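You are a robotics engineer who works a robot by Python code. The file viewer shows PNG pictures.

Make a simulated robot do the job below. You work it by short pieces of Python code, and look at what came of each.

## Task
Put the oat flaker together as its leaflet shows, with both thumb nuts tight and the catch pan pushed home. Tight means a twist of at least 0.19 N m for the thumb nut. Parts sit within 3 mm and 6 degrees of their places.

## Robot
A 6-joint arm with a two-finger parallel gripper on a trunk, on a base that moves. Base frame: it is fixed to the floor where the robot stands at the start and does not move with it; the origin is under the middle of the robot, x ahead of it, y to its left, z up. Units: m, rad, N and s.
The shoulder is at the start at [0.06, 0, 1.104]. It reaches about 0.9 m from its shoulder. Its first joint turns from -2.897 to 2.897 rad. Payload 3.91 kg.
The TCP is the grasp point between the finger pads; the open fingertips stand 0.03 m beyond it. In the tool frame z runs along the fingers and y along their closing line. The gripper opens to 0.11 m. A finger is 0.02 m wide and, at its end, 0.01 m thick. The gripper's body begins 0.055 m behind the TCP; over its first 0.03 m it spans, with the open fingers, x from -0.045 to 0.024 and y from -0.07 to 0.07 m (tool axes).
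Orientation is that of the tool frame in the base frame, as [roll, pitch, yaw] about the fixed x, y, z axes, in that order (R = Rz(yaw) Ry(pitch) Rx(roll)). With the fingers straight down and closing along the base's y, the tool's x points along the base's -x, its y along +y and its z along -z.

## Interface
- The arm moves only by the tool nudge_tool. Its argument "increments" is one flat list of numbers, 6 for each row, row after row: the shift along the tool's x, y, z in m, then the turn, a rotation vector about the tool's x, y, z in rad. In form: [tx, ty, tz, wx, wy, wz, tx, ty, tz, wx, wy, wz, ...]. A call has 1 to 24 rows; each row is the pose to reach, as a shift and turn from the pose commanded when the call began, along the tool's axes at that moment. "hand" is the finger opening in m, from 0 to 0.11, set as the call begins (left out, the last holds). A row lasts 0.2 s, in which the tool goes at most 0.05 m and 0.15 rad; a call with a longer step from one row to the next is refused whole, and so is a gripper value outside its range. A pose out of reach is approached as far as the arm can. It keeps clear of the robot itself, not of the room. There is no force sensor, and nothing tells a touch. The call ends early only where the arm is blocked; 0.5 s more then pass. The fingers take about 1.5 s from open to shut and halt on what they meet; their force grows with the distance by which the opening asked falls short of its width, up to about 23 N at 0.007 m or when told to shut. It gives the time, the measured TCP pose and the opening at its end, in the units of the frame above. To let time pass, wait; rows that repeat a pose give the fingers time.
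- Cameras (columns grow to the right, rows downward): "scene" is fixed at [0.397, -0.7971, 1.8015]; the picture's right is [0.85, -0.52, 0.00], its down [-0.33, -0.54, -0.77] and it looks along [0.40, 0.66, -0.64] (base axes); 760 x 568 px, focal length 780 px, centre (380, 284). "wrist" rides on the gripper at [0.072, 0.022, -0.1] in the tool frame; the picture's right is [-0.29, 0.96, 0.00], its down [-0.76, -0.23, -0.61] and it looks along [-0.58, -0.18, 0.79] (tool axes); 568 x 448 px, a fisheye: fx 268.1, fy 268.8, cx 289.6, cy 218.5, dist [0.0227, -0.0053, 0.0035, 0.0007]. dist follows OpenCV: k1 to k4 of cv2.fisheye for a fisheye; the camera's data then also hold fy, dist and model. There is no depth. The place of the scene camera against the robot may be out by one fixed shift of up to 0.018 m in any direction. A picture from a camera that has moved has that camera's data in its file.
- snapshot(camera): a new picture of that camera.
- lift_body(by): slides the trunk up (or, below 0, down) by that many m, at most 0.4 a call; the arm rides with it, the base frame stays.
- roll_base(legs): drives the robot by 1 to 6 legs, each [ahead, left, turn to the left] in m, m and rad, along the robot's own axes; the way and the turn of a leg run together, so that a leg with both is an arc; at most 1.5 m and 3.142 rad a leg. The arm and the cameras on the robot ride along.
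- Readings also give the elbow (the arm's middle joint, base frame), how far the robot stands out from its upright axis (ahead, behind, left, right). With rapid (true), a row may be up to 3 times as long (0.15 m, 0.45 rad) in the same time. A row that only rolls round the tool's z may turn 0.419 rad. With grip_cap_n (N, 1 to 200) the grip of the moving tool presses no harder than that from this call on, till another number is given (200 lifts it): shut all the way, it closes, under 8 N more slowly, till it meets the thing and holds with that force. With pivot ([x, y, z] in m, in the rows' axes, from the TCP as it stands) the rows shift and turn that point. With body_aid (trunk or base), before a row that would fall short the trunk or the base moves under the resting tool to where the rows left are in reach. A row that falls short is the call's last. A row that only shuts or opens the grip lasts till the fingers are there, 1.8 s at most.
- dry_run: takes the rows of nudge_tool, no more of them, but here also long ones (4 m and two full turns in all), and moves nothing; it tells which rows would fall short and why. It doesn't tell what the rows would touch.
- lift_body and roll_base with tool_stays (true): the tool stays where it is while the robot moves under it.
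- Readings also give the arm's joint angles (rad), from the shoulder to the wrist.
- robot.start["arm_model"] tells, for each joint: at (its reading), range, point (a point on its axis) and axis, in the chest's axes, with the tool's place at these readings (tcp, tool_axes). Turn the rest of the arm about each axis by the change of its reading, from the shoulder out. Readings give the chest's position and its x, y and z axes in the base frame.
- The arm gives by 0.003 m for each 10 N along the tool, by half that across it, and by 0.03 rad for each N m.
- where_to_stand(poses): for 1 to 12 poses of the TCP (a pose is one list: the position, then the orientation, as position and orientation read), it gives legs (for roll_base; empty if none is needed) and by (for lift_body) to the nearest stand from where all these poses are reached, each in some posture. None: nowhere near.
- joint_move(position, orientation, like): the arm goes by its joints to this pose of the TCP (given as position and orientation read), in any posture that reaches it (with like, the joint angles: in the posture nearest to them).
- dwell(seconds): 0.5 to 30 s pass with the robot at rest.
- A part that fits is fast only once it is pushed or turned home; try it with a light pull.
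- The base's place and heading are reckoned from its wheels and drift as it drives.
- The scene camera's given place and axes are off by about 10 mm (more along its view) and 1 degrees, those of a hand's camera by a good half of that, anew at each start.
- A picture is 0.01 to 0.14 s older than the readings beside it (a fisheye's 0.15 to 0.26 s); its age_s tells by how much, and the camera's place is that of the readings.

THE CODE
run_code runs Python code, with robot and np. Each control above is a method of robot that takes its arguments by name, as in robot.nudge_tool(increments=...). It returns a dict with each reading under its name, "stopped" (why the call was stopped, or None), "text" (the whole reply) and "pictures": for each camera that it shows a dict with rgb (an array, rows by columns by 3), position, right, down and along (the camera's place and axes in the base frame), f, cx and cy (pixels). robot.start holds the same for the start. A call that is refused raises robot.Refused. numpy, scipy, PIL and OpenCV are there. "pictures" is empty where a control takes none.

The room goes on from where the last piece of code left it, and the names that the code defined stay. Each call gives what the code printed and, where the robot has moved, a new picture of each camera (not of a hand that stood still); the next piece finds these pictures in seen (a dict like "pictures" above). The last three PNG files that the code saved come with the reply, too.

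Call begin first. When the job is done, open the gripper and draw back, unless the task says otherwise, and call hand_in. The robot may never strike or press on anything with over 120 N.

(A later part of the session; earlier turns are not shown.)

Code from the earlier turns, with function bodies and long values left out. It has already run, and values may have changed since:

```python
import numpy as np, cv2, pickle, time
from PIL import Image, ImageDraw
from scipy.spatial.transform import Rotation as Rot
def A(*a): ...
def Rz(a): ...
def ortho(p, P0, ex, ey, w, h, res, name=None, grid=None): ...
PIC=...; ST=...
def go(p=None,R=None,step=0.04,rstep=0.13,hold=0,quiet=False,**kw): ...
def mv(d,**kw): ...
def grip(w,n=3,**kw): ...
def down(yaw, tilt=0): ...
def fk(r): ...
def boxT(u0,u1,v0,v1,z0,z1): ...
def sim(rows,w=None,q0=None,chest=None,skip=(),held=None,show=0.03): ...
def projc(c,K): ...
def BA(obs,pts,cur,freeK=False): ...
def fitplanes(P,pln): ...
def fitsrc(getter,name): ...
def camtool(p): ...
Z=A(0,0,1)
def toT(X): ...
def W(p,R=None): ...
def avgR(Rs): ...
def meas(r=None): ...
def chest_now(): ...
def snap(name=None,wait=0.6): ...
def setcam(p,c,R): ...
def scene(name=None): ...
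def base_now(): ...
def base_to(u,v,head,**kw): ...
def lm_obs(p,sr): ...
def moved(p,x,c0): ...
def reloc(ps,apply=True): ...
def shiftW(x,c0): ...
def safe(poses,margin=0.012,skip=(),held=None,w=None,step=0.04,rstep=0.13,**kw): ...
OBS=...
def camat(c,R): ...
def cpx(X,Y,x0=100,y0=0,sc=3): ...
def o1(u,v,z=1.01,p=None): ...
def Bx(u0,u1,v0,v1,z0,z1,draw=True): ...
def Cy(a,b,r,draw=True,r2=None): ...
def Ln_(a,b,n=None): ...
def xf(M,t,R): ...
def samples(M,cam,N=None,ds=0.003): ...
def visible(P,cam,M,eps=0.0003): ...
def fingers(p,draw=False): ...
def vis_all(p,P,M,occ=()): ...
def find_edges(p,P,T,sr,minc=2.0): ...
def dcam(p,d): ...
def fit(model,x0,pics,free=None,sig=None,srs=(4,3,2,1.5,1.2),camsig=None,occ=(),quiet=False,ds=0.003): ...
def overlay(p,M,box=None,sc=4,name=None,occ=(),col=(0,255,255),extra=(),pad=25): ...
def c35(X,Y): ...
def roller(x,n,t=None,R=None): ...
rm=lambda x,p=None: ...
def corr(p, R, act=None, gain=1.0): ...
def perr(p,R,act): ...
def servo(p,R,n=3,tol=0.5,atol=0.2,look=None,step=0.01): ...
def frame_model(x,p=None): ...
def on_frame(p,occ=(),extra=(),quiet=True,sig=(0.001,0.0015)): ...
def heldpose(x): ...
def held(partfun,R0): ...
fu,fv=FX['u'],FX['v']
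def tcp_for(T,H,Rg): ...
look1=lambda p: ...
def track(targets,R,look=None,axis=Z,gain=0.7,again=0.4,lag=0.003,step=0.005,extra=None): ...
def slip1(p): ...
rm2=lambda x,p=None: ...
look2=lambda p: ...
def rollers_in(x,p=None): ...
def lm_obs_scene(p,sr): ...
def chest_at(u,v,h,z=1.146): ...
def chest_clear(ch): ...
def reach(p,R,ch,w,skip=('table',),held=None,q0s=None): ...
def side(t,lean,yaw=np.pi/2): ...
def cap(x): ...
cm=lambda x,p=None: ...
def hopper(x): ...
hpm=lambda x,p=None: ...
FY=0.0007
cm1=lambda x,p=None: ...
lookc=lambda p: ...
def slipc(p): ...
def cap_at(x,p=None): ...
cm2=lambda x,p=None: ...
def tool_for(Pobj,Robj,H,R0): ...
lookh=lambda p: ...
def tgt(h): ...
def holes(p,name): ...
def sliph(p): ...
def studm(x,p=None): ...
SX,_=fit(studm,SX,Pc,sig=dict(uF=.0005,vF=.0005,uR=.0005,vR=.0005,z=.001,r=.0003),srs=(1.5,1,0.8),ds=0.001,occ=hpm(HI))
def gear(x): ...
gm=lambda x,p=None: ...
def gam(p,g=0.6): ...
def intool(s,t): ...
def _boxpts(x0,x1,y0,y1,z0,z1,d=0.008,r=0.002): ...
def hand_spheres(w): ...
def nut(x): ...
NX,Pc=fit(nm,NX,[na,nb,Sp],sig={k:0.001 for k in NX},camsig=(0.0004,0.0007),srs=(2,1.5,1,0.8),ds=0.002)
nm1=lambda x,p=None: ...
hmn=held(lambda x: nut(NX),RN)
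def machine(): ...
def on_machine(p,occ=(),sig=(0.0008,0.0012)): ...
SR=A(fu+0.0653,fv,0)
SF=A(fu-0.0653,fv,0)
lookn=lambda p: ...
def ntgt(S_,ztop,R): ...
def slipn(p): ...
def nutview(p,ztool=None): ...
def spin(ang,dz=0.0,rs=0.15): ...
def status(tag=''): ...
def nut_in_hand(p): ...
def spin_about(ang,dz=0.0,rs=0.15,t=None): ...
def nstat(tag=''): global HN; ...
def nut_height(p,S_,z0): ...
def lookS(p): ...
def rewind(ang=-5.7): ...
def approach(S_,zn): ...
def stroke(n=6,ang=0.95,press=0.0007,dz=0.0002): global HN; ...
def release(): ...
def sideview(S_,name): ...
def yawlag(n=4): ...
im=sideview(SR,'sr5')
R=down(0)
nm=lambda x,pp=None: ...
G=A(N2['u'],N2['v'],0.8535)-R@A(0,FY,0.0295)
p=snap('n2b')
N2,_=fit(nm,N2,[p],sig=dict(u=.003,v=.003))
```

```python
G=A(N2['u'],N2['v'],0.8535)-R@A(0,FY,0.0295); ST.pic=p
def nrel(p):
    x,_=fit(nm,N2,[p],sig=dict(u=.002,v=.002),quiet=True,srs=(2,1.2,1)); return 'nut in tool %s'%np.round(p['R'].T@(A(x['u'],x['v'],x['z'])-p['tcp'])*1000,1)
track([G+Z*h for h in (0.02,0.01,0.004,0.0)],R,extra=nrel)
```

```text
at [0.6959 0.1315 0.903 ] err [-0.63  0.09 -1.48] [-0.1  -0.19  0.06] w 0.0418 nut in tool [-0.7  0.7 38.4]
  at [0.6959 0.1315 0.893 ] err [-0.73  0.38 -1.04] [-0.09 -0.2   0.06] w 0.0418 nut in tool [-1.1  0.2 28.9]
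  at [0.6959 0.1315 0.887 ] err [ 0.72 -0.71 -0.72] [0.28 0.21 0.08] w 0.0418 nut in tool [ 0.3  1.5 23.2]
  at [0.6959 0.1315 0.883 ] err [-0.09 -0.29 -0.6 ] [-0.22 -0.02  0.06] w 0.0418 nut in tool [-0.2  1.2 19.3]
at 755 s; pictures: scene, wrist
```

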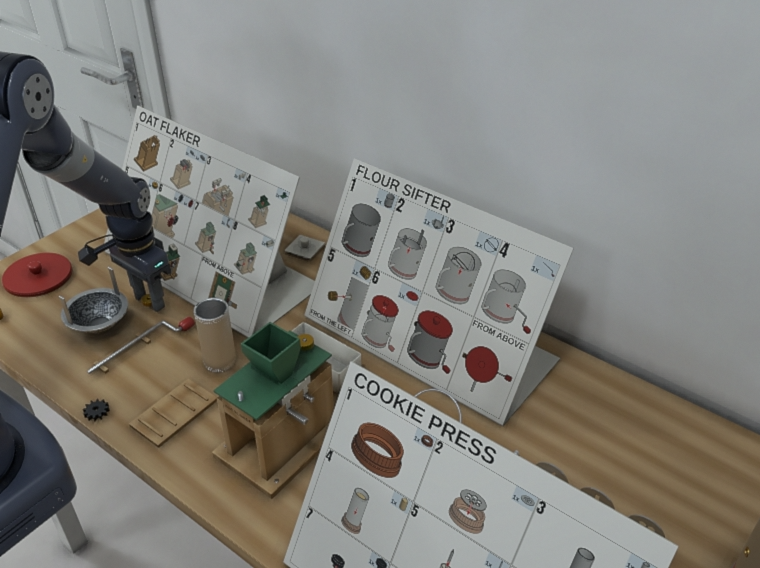

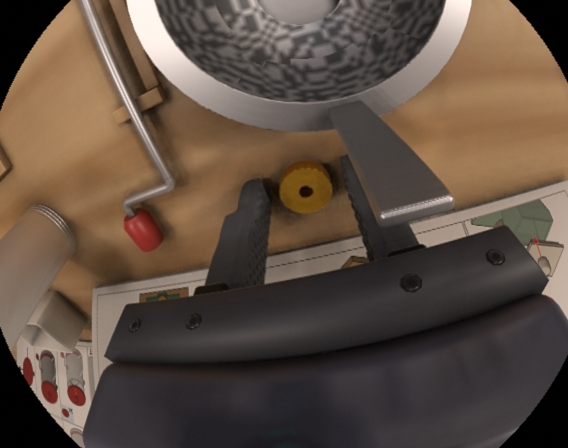

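```python
grip(0.0,n=5); mv([0.002,0,0.03],step=0.01,quiet=True); safe((A(0.69,0.13,1.03),R),skip=('table',))
p=snap('n2h'); HN=dict(x=0,y=0.0005,z=0.019,rx=0,ry=0,rz=0)
HN,_=fit(hmn,HN,[p],sig=dict(x=.002,y=.001,z=.002),srs=(3,1.5,1),ds=0.0015); overlay(p,hmn(HN,p),name='a.png',pad=40)
```

```text
t 757.0 p [0.6965 0.1317 0.8826] err mm [-0.  -0.5  0. ] deg [-0.2 -0.1  0.2] w 0.0261 q [-0.41  1.01  0.    1.44 -0.    0.7   0.41] 
ik err 0.0000 max dq 0.09 q [-0.41  0.7   0.    1.44  0.    0.99  0.41] {'tab1': (27, 'finger', 1)}
 t 759.2 p [0.6879 0.1285 1.0317] err mm [-2.1 -1.5  1.7] deg [-0.2  0.   0. ] w 0.0261 q [-0.41  0.7   0.    1.45 -0.    1.    0.41] 
fit n 60 med px 0.40 x=0.0002(0.0004) y=0.0004(0.0001) z=0.0189(0.0006)
at 760 s; pictures: scene, wrist, a.png
```

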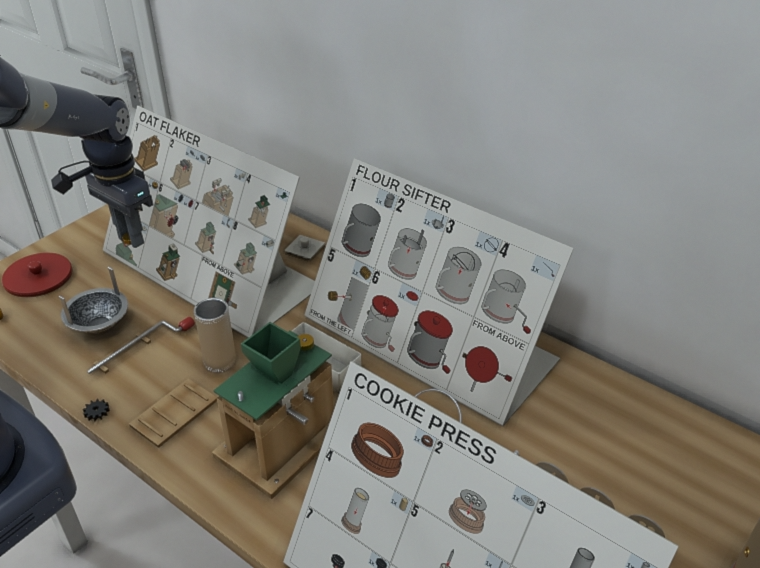

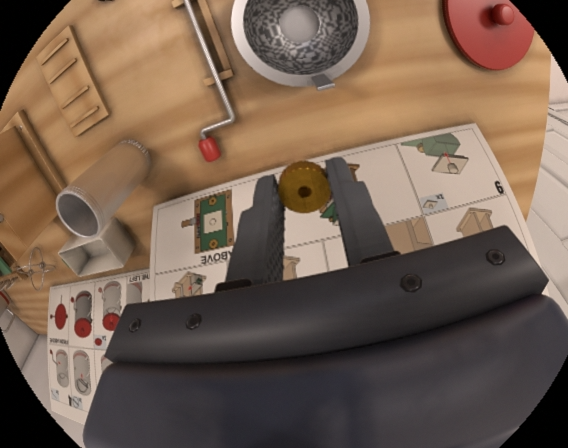

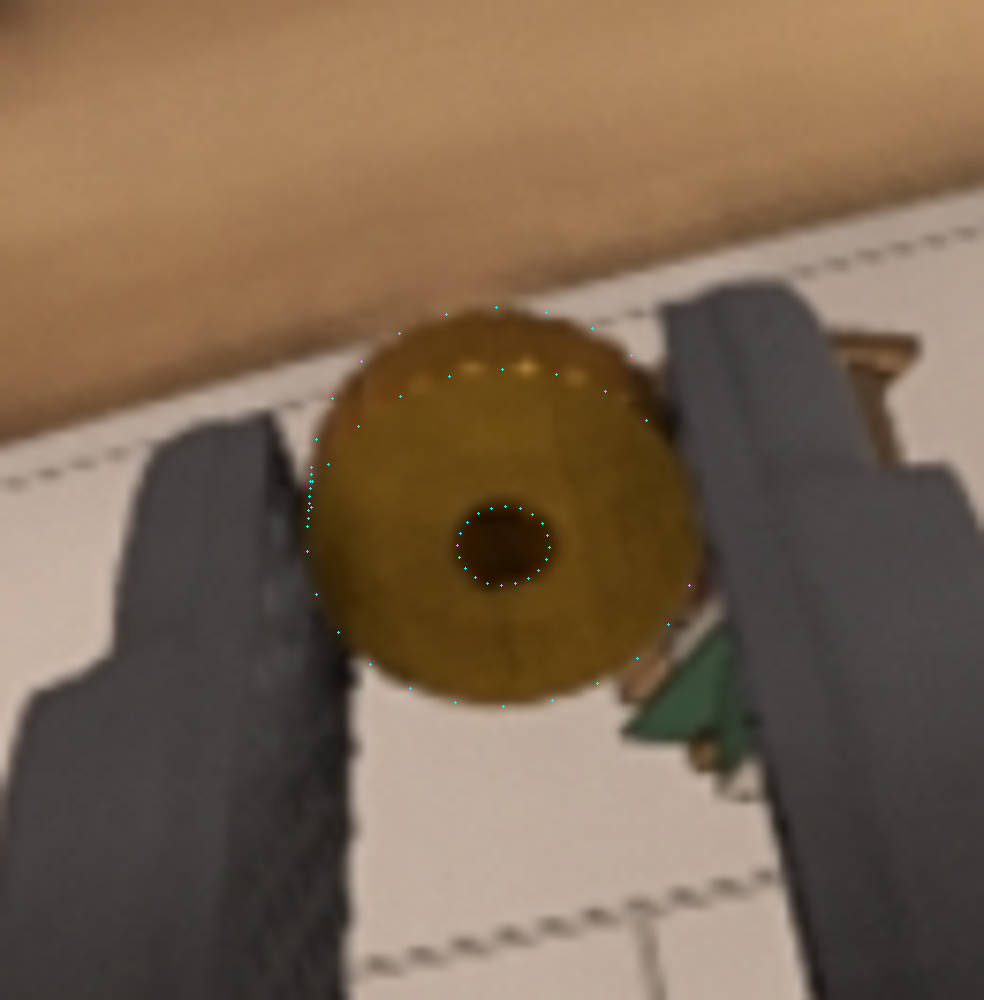

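```python
S_=SF; a=-np.arctan2(S_[1]-base_now()[1],S_[0]-base_now()[0]-0.06); R=down(2.85-a); print(2.85-a)
ST.S=SF
OBS['nutR']=boxT(SR[0]-0.013,SR[0]+0.013,SR[1]-0.013,SR[1]+0.013,1.0024,1.0165)
safe([(A(0.62,0.10,1.13),down(0)),(A(0.56,-0.15,1.14),down(0.8)),(S_+Z*1.13,R),(S_+Z*1.075,R)],margin=0.005)
rows=[(S_+Z*1.035,R@Rz(t)) for t in np.arange(0,5.71,0.15)]; sim(rows,w=0.0325,skip=('studF',),show=0.05)
p=lookn(snap('f0')); ST.pic=p; print(p['tcp'])
print(SX)
overlay(p,machine(),name='a.png',occ=hmn(HN,p))
```

```text
2.2038715354597196
ik err 0.0000 max dq 0.23 q [ 0.65  0.39  0.    1.79  0.    0.97 -2.86] {'funnel': (12, 'finger', 23), 'studF': (29, 'finger', 23)}
 t 765.0 p [ 0.546  -0.2857  1.0741] err mm [ 0.  -1.2 -0.9] deg [-0.2 -0.2 -0.1] w 0.0261 q [ 0.65  0.39  0.    1.79  0.    0.96 -2.86] 
ik err 0.0000 max dq 0.15 q [0.65 0.47 0.   1.83 0.   0.85 2.85] {'funnel': (3, 'finger', 27), 'frame': (3, 'finger', 0)}
[ 0.5455 -0.2853  1.0741]
{'uF': np.float64(0.5458874518031686), 'vF': np.float64(-0.2843283068553597), 'uR': np.float64(0.676520961444806), 'vR': np.float64(-0.28503656042469827), 'z': np.float64(1.016333808867507), 'r': np.float64(0.002580327546567497)}
at 766 s; pictures: scene, wrist, a.png
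```

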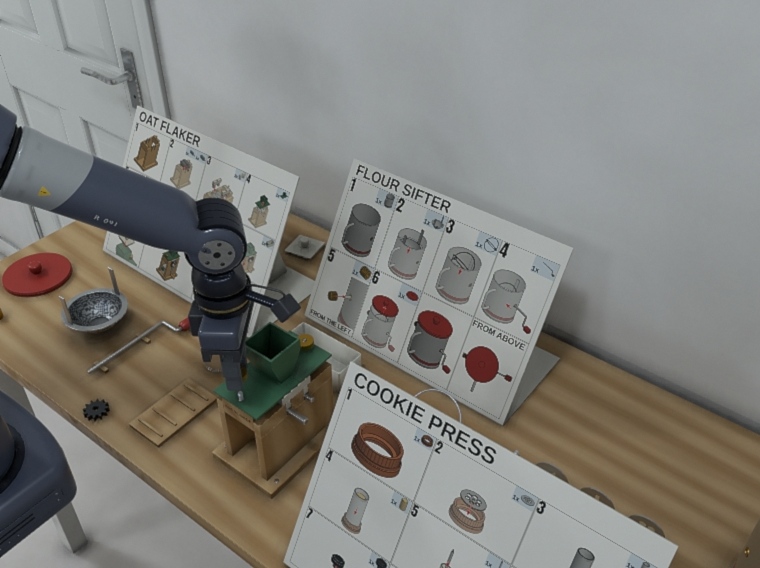

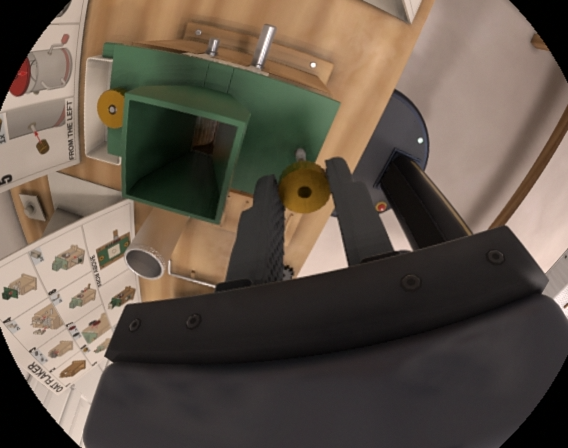

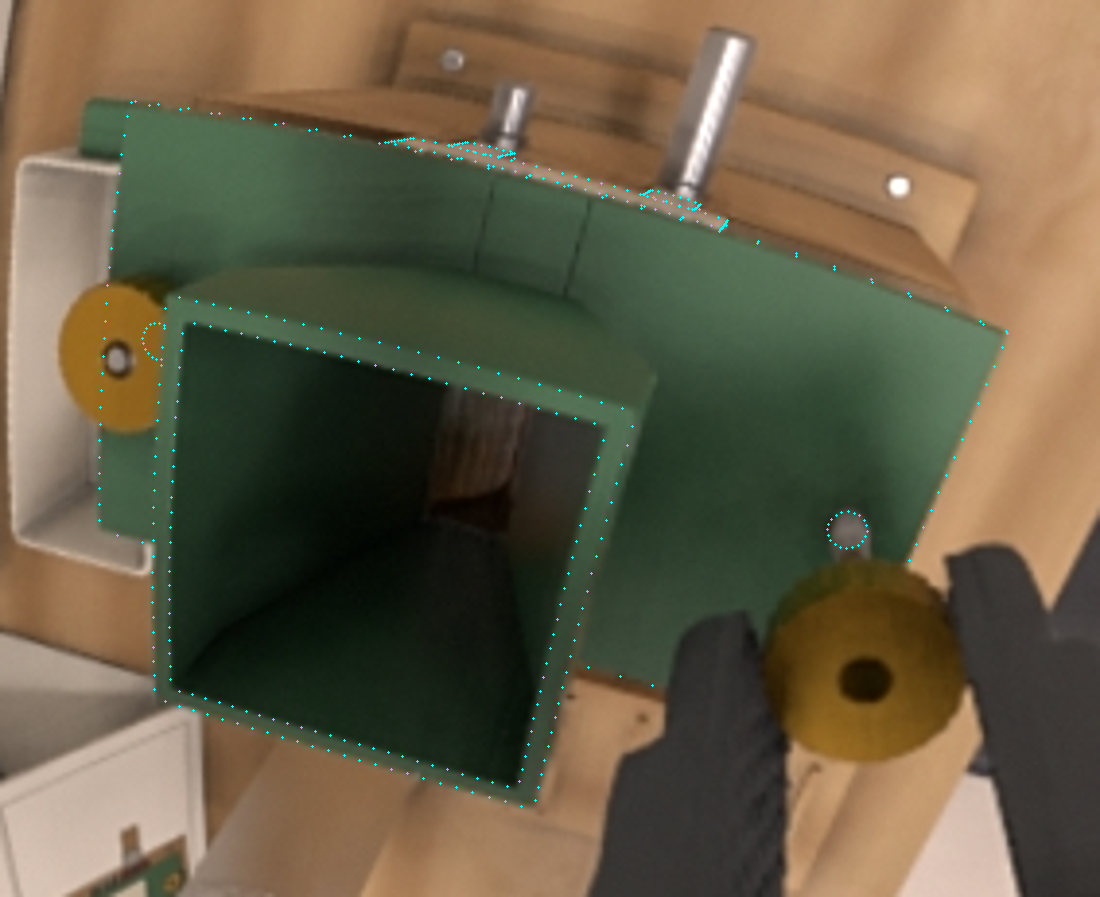

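```python
track([ntgt(SF,z,R) for z in (1.046,1.040,1.036,1.034,1.0325)],R,lookn,extra=slipn)
```

```text
at [ 0.5461 -0.2841  1.0649] err [ 0.65 -0.47  0.83] [-0.14 -0.17 -0.03] w 0.0261 held x 0.2 z 18.6 cmd z 1.0657
  at [ 0.5461 -0.2841  1.0589] err [-1.26 -0.49  0.17] [ 0.31  0.17 -0.08] w 0.0261 held x 0.3 z 18.7 cmd z 1.0597
  at [ 0.5461 -0.2841  1.0549] err [-0.13  0.91  0.06] [ 0.32  0.17 -0.08] w 0.0261 held x 0.2 z 18.8 cmd z 1.0557
  at [ 0.5461 -0.2841  1.0529] err [-0.5  -1.27  1.01] [-0.22 -0.12  0.47] w 0.0261 held x 0.3 z 18.7 cmd z 1.0537
  at [ 0.5461 -0.2841  1.0514] err [-0.14  0.68  0.47] [-0.13 -0.1   0.01] w 0.0261 held x 0.2 z 18.7 cmd z 1.0522
at 772 s; pictures: scene, wrist
```

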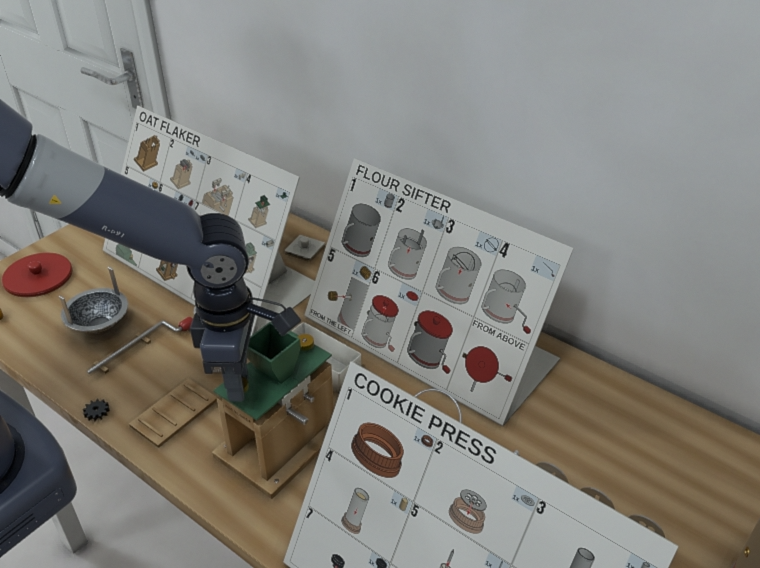

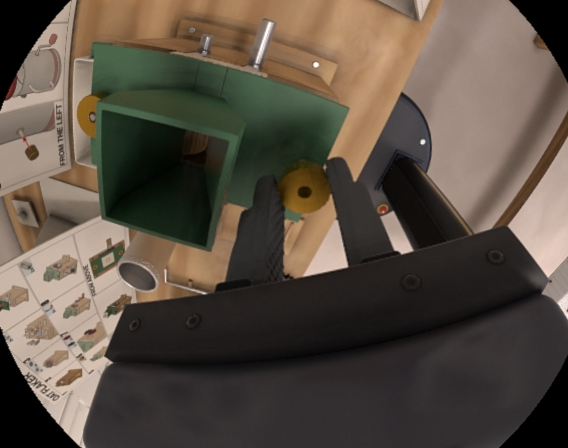

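```python
track([ntgt(SF,z,R) for z in (1.031,1.0295,1.028,1.0265,1.025,1.0235,1.022,1.0207)],R,lookn,gain=0.35,again=0.2,lag=0.002,extra=slipn)
```

```text
at [ 0.5461 -0.2841  1.0499] err [0.1 0.2 0.8] [-0.17 -0.07 -0.  ] w 0.0261 held x 0.4 z 18.4 cmd z 1.0503
  at [ 0.5461 -0.2841  1.0484] err [0.63 0.65 0.61] [-0.17 -0.07 -0.05] w 0.026 held x 0.3 z 18.6 cmd z 1.0488
  at [ 0.5461 -0.2841  1.0469] err [0.2  0.22 0.62] [ 0.03  0.17 -0.07] w 0.026 held x 0.3 z 18.6 cmd z 1.0473
  at [ 0.5461 -0.2841  1.0454] err [ 0.24  0.13 -0.18] [-0.06  0.26 -0.07] w 0.0261 held x 0.4 z 18.5 cmd z 1.0458
  at [ 0.5461 -0.2841  1.0439] err [ 0.46 -1.4   0.58] [ 0.02  0.35 -0.11] w 0.0261 held x 0.3 z 18.6 cmd z 1.0443
  at [ 0.5461 -0.2841  1.0424] err [ 0.01 -1.    1.18] [-0.02  0.02 -0.15] w 0.0261 held x 0.3 z 18.6 cmd z 1.0428
  at [ 0.5461 -0.2841  1.0409] err [ 0.09 -0.29  1.03] [-0.16  0.01 -0.14] w 0.0261 held x 0.3 z 18.6 cmd z 1.0413
  at [ 0.5461 -0.2841  1.0396] err [ 0.02 -0.11  0.34] [-0.01 -0.01 -0.07] w 0.026 held x 0.6 z 18.4 cmd z 1.0400
at 781 s; pictures: scene, wrist
```

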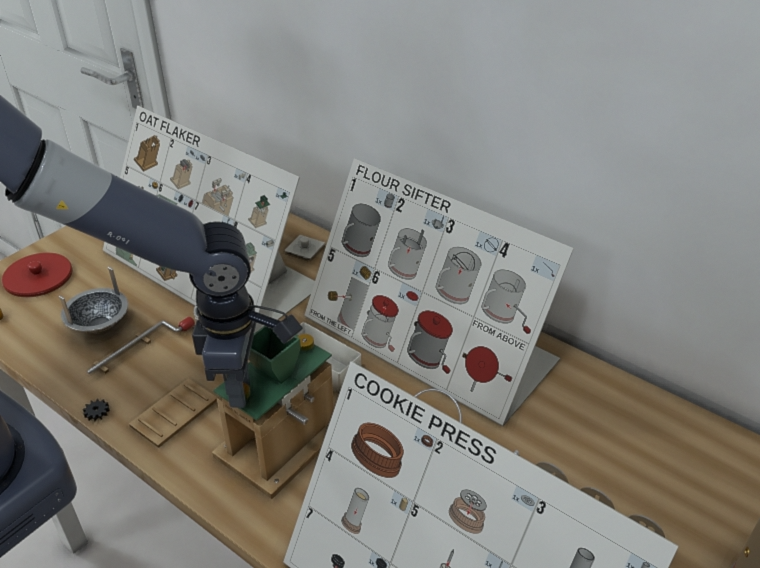

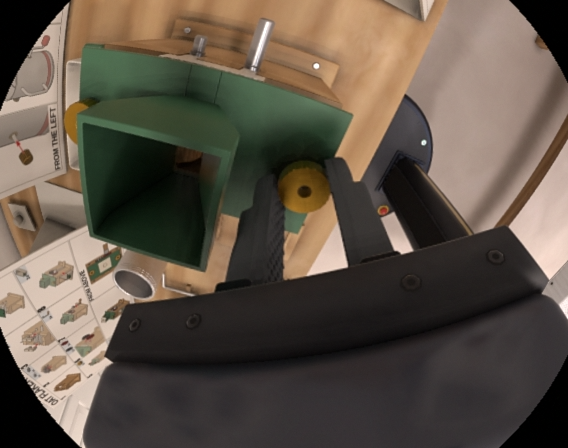

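```python
track([ntgt(SF,z,R) for z in (1.0207,1.0197,1.0187,1.018)],R,lookn,gain=0.2,again=0.1,lag=0.0018,extra=slipn)
views=[nutview(ST.pic)]
for i in range(6):
    spin_about(0.95,dz=0.0002,t=A(HN['x'],0,0)); p=lookn(snap()); pm,Rm=meas(); ye=Rot.from_matrix(ST.R.T@Rm).as_rotvec(); views.append(nutview(p))
    print('  tcp',(p['tcp']+pm)/2,'cmd-act',np.round((ST.p-(p['tcp']+pm)/2)*1000,1),'yaw err %.1f'%(ye[2]*1000),'q6',ST.last['joint angles'][6],'w',p['w'],slipn(p))
Image.fromarray(np.hstack(views)).save('a.png')
```

```text
at [ 0.5461 -0.2841  1.0396] err [ 0.01 -0.12  0.3 ] [ 0.   -0.01 -0.06] w 0.026 held x 0.6 z 18.4 cmd z 1.0396
  at [ 0.5461 -0.2841  1.0386] err [-0.49 -0.65  0.75] [-0.19  0.06 -0.12] w 0.0254 held x 0.9 z 18.4 cmd z 1.0386
  at [ 0.5461 -0.2841  1.0376] err [-0.55 -0.7   1.79] [-0.23 -0.   -0.08] w 0.0254 held x 0.9 z 18.4 cmd z 1.0376
  at [ 0.5461 -0.2841  1.0369] err [-0.62 -1.    2.62] [-0.17 -0.04 -0.1 ] w 0.0254 held x 0.9 z 18.3 cmd z 1.0369
  LAG
  tcp [ 0.5467 -0.2847  1.039 ] cmd-act [ 0.4  2.5 -2.3] yaw err -3.5 q6 -1.904 w 0.0254 held x 0.8 z 18.4 cmd z 1.0367
  tcp [ 0.5476 -0.2848  1.0383] cmd-act [-0.3  2.5 -1.8] yaw err -5.3 q6 -0.951 w 0.0253 held x 1.1 z 18.0 cmd z 1.0365
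  tcp [ 0.5473 -0.2859  1.0388] cmd-act [-0.1  3.4 -2.4] yaw err -5.8 q6 -0.002 w 0.0257 held x 0.8 z 18.3 cmd z 1.0363
  tcp [ 0.5471 -0.2864  1.0387] cmd-act [-0.1  3.8 -2.6] yaw err -3.8 q6 0.949 w 0.0257 held x 0.6 z 18.3 cmd z 1.0361
  tcp [ 0.5468 -0.2858  1.0383] cmd-act [ 0.1  3.3 -2.4] yaw err -0.6 q6 1.899 w 0.0254 held x 0.7 z 18.0 cmd z 1.0359
  tcp [ 0.5456 -0.2847  1.0376] cmd-act [ 1.2  2.4 -1.9] yaw err -1.7 q6 2.852 w 0.0254 held x 0.5 z 18.2 cmd z 1.0357
at 799 s; pictures: scene, wrist, a.png
```

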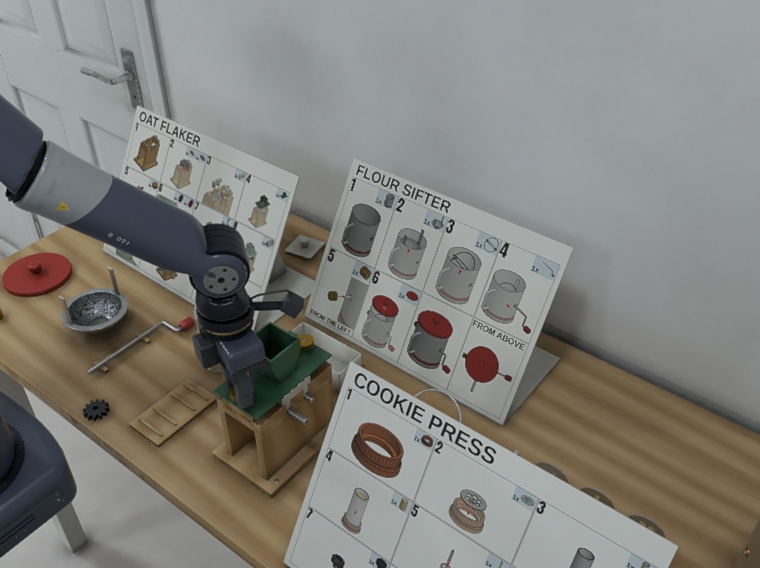

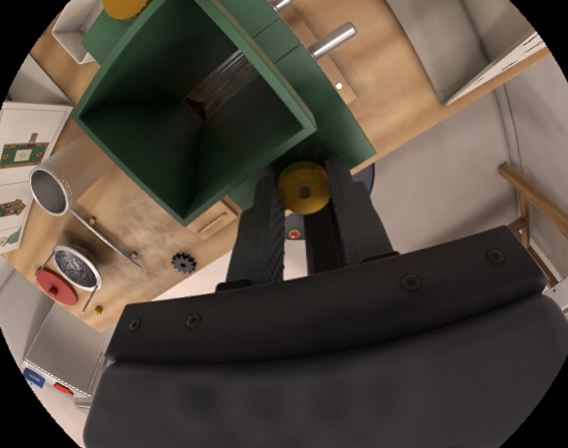

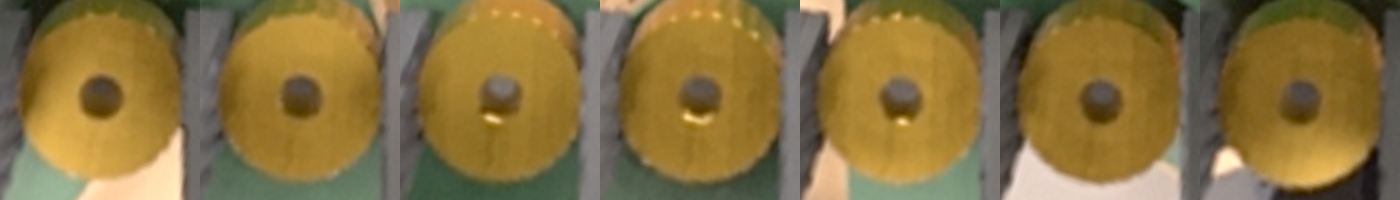

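```python
mv([-0.0005,-0.0015,0],quiet=True)
for zn in (1.0198,1.0188):
    ST.zn=zn; p,M=rewind(); ST.zn=zn
    vs=stroke()
Image.fromarray(np.hstack(vs)).save('a.png')
```

```text
nut top [1.0195 1.0212 1.0187] mean 1.0198 tcp [ 0.547  -0.2836  1.0394] q6 -2.848
  tcp [ 0.5465 -0.285   1.0395] cmd-act [ 0.2  1.6 -0.4] yaw err -4.8 q6 -1.901 w 0.0253
  tcp [ 0.5467 -0.2849  1.0395] cmd-act [ 0.5  1.1 -0.5] yaw err -4.1 q6 -0.956 w 0.0253
  tcp [ 0.5474 -0.2867  1.0395] cmd-act [-0.3  2.2 -0.8] yaw err -4.0 q6 -0.009 w 0.0253
  tcp [ 0.5469 -0.2875  1.0397] cmd-act [-0.4  2.7 -1.1] yaw err -3.7 q6 0.946 w 0.0253
  tcp [ 0.5455 -0.2874  1.0399] cmd-act [ 0.4  2.9 -1.6] yaw err -5.5 q6 1.888 w 0.0254
  tcp [ 0.5453 -0.2858  1.039 ] cmd-act [ 0.5  2.  -0.9] yaw err -2.4 q6 2.841 w 0.0254
nut top [1.0185 1.0205 1.0178] mean 1.0189 tcp [ 0.547  -0.2831  1.0392] q6 -2.848
  tcp [ 0.5472 -0.2839  1.0387] cmd-act [ 0.6  1.1 -1.1] yaw err -1.5 q6 -1.904 w 0.0254
  tcp [ 0.5483 -0.2851  1.0391] cmd-act [ 0.6  1.4 -1.7] yaw err -5.6 q6 -0.956 w 0.0256
  tcp [ 0.5478 -0.2868  1.0388] cmd-act [ 0.8  1.6 -1.7] yaw err -5.9 q6 -0.012 w 0.0256
  tcp [ 0.5461 -0.2873  1.0379] cmd-act [ 1.2  1.5 -0.9] yaw err -4.0 q6 0.942 w 0.0256
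  tcp [ 0.5446 -0.287   1.0385] cmd-act [ 1.5  2.  -1.8] yaw err -3.4 q6 1.887 w 0.0256
  tcp [ 0.5447 -0.2848  1.0383] cmd-act [ 1.2  1.2 -1.7] yaw err -1.9 q6 2.84 w 0.0256
at 853 s; pictures: scene, wrist, a.png
```

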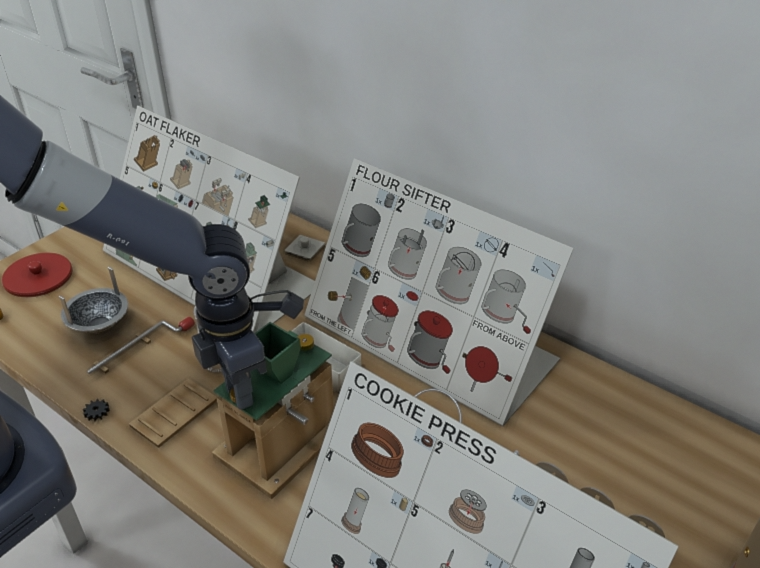

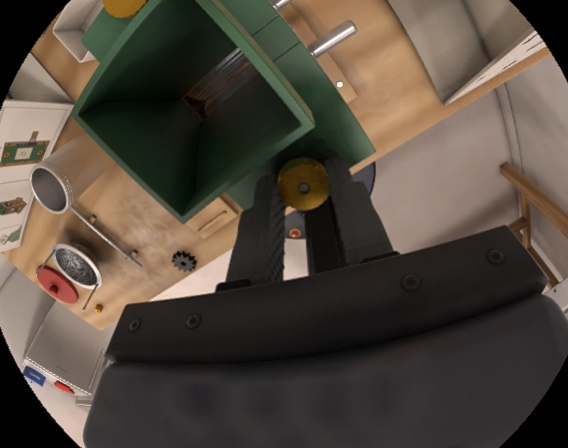

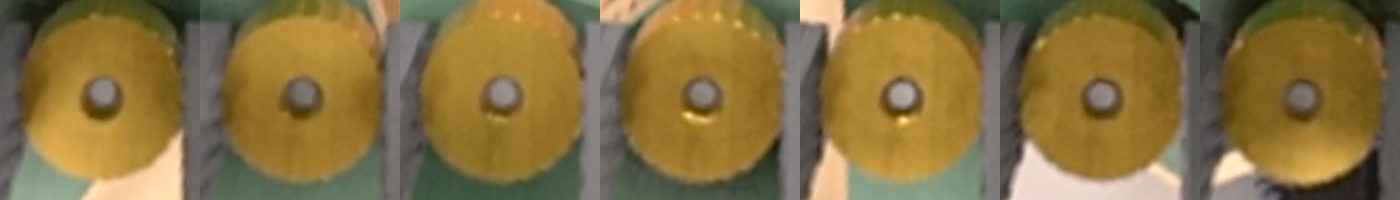

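```python
for zn in (1.0179,1.0169):
    ST.zn=zn-0.0015; p,M=rewind(); ST.zn=zn
    vs=stroke(dz=0.00015)
Image.fromarray(np.hstack(vs)).save('a.png')
```

```text
nut top [1.0175 1.0183 1.0162] mean 1.0173 tcp [ 0.5466 -0.2857  1.0355] q6 -2.859
  tcp [ 0.5462 -0.2857  1.0346] cmd-act [-0.1  0.8  0.1] yaw err 0.0 q6 -1.908 w 0.0257
  tcp [ 0.546  -0.2855  1.0349] cmd-act [-0.1  0.8 -0.3] yaw err 0.9 q6 -0.956 w 0.0257
  tcp [ 0.5458 -0.2851  1.0353] cmd-act [ 0.1  0.8 -0.9] yaw err -2.4 q6 -0.009 w 0.0256
  tcp [ 0.5466 -0.2855  1.0354] cmd-act [-0.4  1.3 -1.1] yaw err -1.0 q6 0.946 w 0.0256
  tcp [ 0.5467 -0.286   1.035 ] cmd-act [-0.2  1.6 -0.8] yaw err -0.7 q6 1.888 w 0.0256
  tcp [ 0.5465 -0.286   1.0346] cmd-act [ 0.1  1.2 -0.6] yaw err 2.3 q6 2.84 w 0.0256
nut top [1.016  1.0169 1.0157] mean 1.0162 tcp [ 0.5457 -0.285   1.0346] q6 -2.861
  tcp [ 0.5467 -0.2851  1.0348] cmd-act [ 0.   0.9 -1.1] yaw err -1.3 q6 -1.909 w 0.0256
  tcp [ 0.5469 -0.2853  1.0353] cmd-act [-0.   0.9 -1.7] yaw err 0.2 q6 -0.958 w 0.0256
  tcp [ 0.5467 -0.2857  1.0351] cmd-act [ 0.2  1.2 -1.7] yaw err -2.4 q6 -0.009 w 0.0256
  tcp [ 0.5465 -0.2847  1.0353] cmd-act [ 0.1  0.1 -2. ] yaw err -5.9 q6 0.939 w 0.0255
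  tcp [ 0.5466 -0.2846  1.0341] cmd-act [-0.1  0.1 -1. ] yaw err -8.4 q6 1.887 w 0.0262
  tcp [ 0.546  -0.2854  1.0335] cmd-act [ 0.4  1.1 -0.6] yaw err -3.9 q6 2.843 w 0.0257
at 904 s; pictures: scene, wrist, a.png
```

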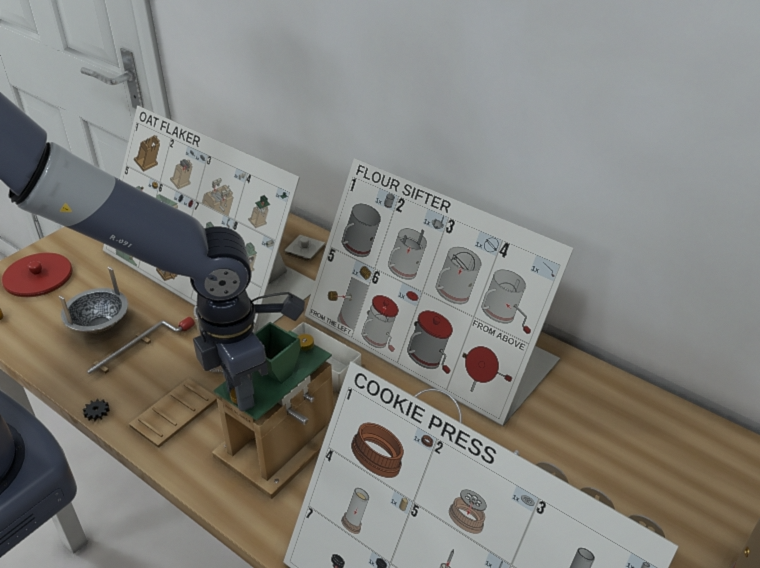

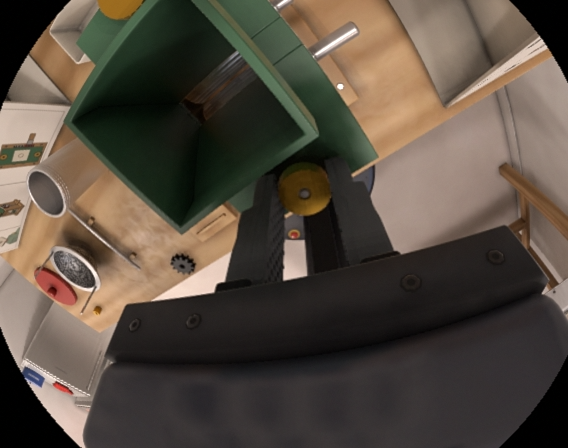

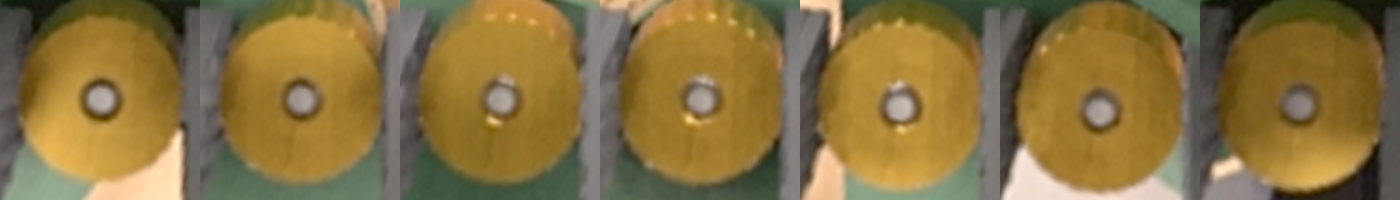

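```python
def scan(n=16):
    L=[]
    for i in range(n):
        r=spin(0.05,rs=0.05); pm,Rm=meas()
        L.append((r['joint angles'][6],r['gripper_width']*1000,Rot.from_matrix(ST.R.T@Rm).as_rotvec()[2]*1000))
    L=np.array(L); print('w',L[:,1]); print('lag',np.round(L[:,2],1),'mean %.1f'%L[2:,2].mean()); return L
mv([0,0,0.001],quiet=True); grip(0.0325,n=3,quiet=True)
spin(-2.6,rs=0.3); spin(0.15); p=lookS(snap()); T=ST.S+Z*(1.0162+0.0185)-p['R']@A(0,0.0005,0); go(ST.p+(T-p['tcp']),quiet=True)
print('open'); scan(12)
spin(-0.75,rs=0.3); spin(0.15); p=lookS(snap()); print(p['tcp'])
grip(0.0,n=4,quiet=True); print('gripped'); scan(26)
```

```text
open
w [32.7 32.7 32.7 32.7 32.7 32.7 32.7 32.7 32.7 32.7 32.7 32.7]
lag [-0.2 -1.2 -3.2 -4.4 -0.4 -2.9 -0.7 -6.2 -2.2 -8.2 -5.7 -1.5] mean -3.6
[ 0.5472 -0.2845  1.035 ]
gripped
w [26.2 26.  25.6 25.5 25.4 25.4 25.6 25.7 25.8 25.8 26.  26.2 26.2 26.  25.7 25.3 25.8 25.4 25.6 25.6 25.9 25.9 26.  26.  26.  26.1]
lag [ -8.5 -10.5  -9.3 -10.4  -7.9 -15.9 -13.9 -18.2 -11.4  -9.3  -4.9 -10.   -9.5  -8.1  -6.6  -8.2 -13.7 -15.4 -17.5 -10.4 -14.1 -11.5 -12.4 -10.4 -10.8 -10.4] mean -11.3
at 933 s; pictures: scene, wrist
```

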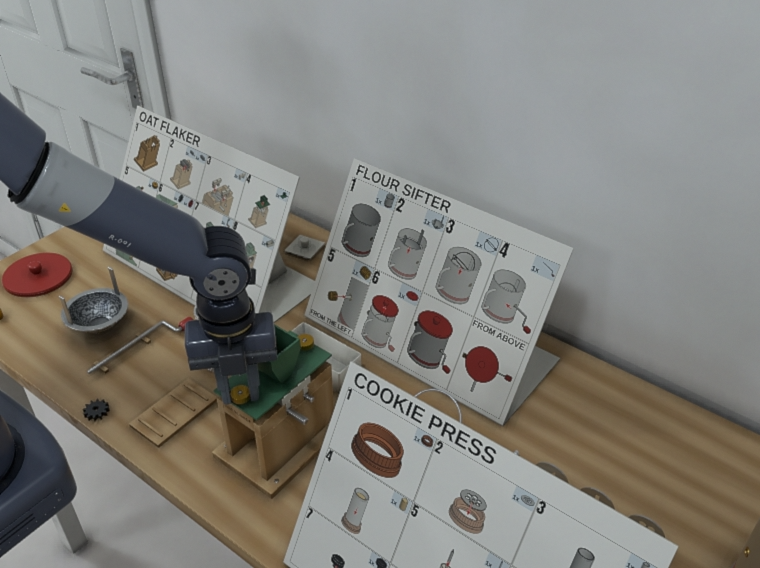

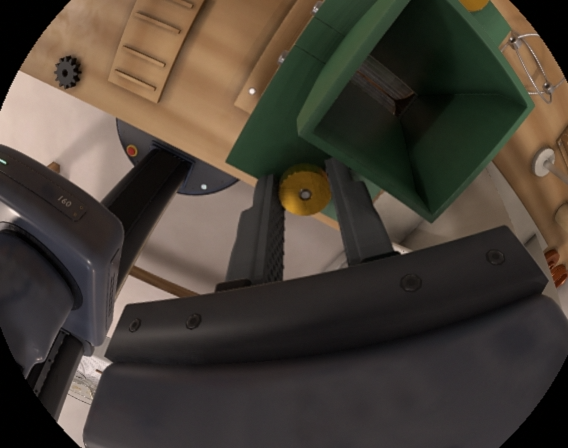

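```python
grip(0.0325,n=3,quiet=True); mv([0,0,0.05],step=0.015,quiet=True)
ST.zn=1.0163
OBS['nutF']=boxT(SF[0]-0.013,SF[0]+0.013,SF[1]-0.013,SF[1]+0.013,1.0024,1.0165)
im=sideview(SF,'sf5'); Image.fromarray(im).save('a.png')
ortho(gam(lookS(PIC['sf5']),0.8),A(fu,fv+0.03,1.0),[-1,0,0],Z,0.2,0.14,0.0002,'b.png',0.02)
```

```text
ik err 0.0000 max dq 0.20 q [-0.04  0.54  0.    1.97 -1.15  1.1   2.42] {'funnel': (11, 'finger', 12)}
Traceback (most recent call last):
  File "code122", line 4, in <module>
    im=sideview(SF,'sf5'); Image.fromarray(im).save('a.png')
  File "code98", line 22, in sideview
    safe(wp,hand=0.11,quiet=True); p=lookS(snap(name)); z,M=nut_height(p,S_,ST.zn); print('nut top %.4f'%z); ST.zn=z
    ~~~~^^^^^^^^^^^^^^^^^^^^^^^^^
Exception: unsafe path
at 935 s; pictures: scene, wrist
```

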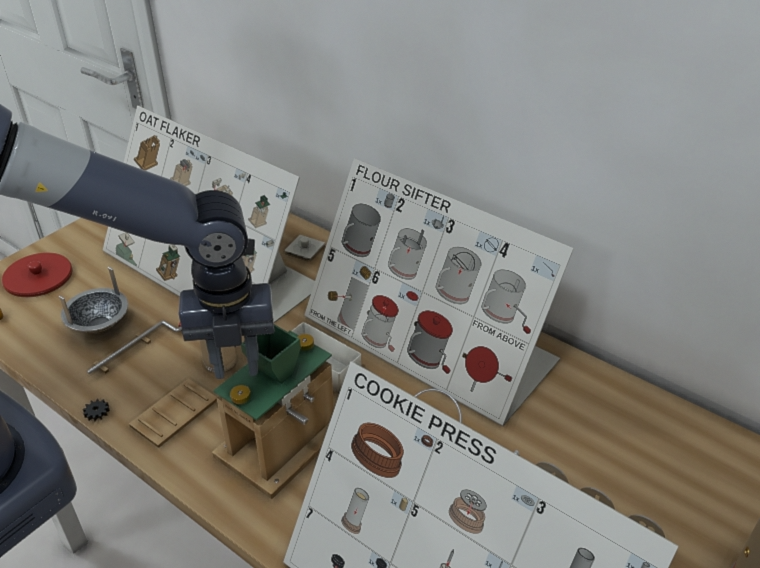

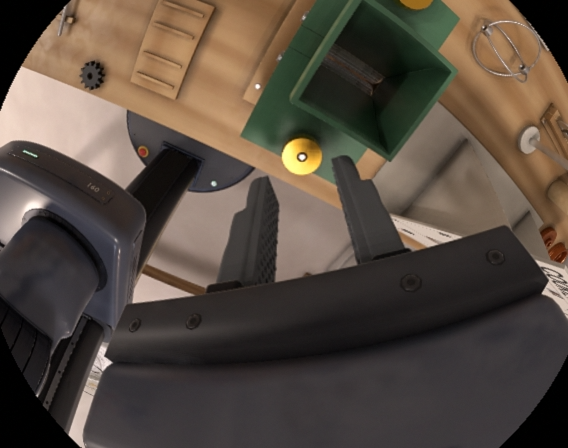

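```python
safe((SF+Z*1.14,ST.R),quiet=True)
safe([(A(0.62,-0.18,1.15),down(-np.pi/2,0.3)),camat(A(0.60,fv+0.20,1.068),down(-np.pi/2,0.95))],hand=0.11,quiet=True)
p=lookS(snap('sf5')); z,M=nut_height(p,SF,1.0163); print('front nut top',z); z,M=nut_height(p,SR,1.0163); print('rear nut top',z)
ortho(gam(p,0.8),SF+Z*1.012,[-1,0,0],Z,0.04,0.035,0.00007,'a.png',0.005)
ortho(gam(p,0.8),A(fu,fv+0.03,1.0),[-1,0,0],Z,0.2,0.14,0.0002,'b.png',0.02);
```

```text
ik err 0.0000 max dq 0.09 q [0.65 0.28 0.   1.69 0.   1.17 1.69] {'funnel': (23, 'finger', 0)}
ik err 0.0000 max dq 0.19 q [-0.07  0.54  0.    1.97 -1.12  1.12  2.42] {'funnel': (21, 'finger', 11)}
front nut top 1.016726504195205
rear nut top 1.016836934961493
at 940 s; pictures: scene, wrist, a.png, b.png
```

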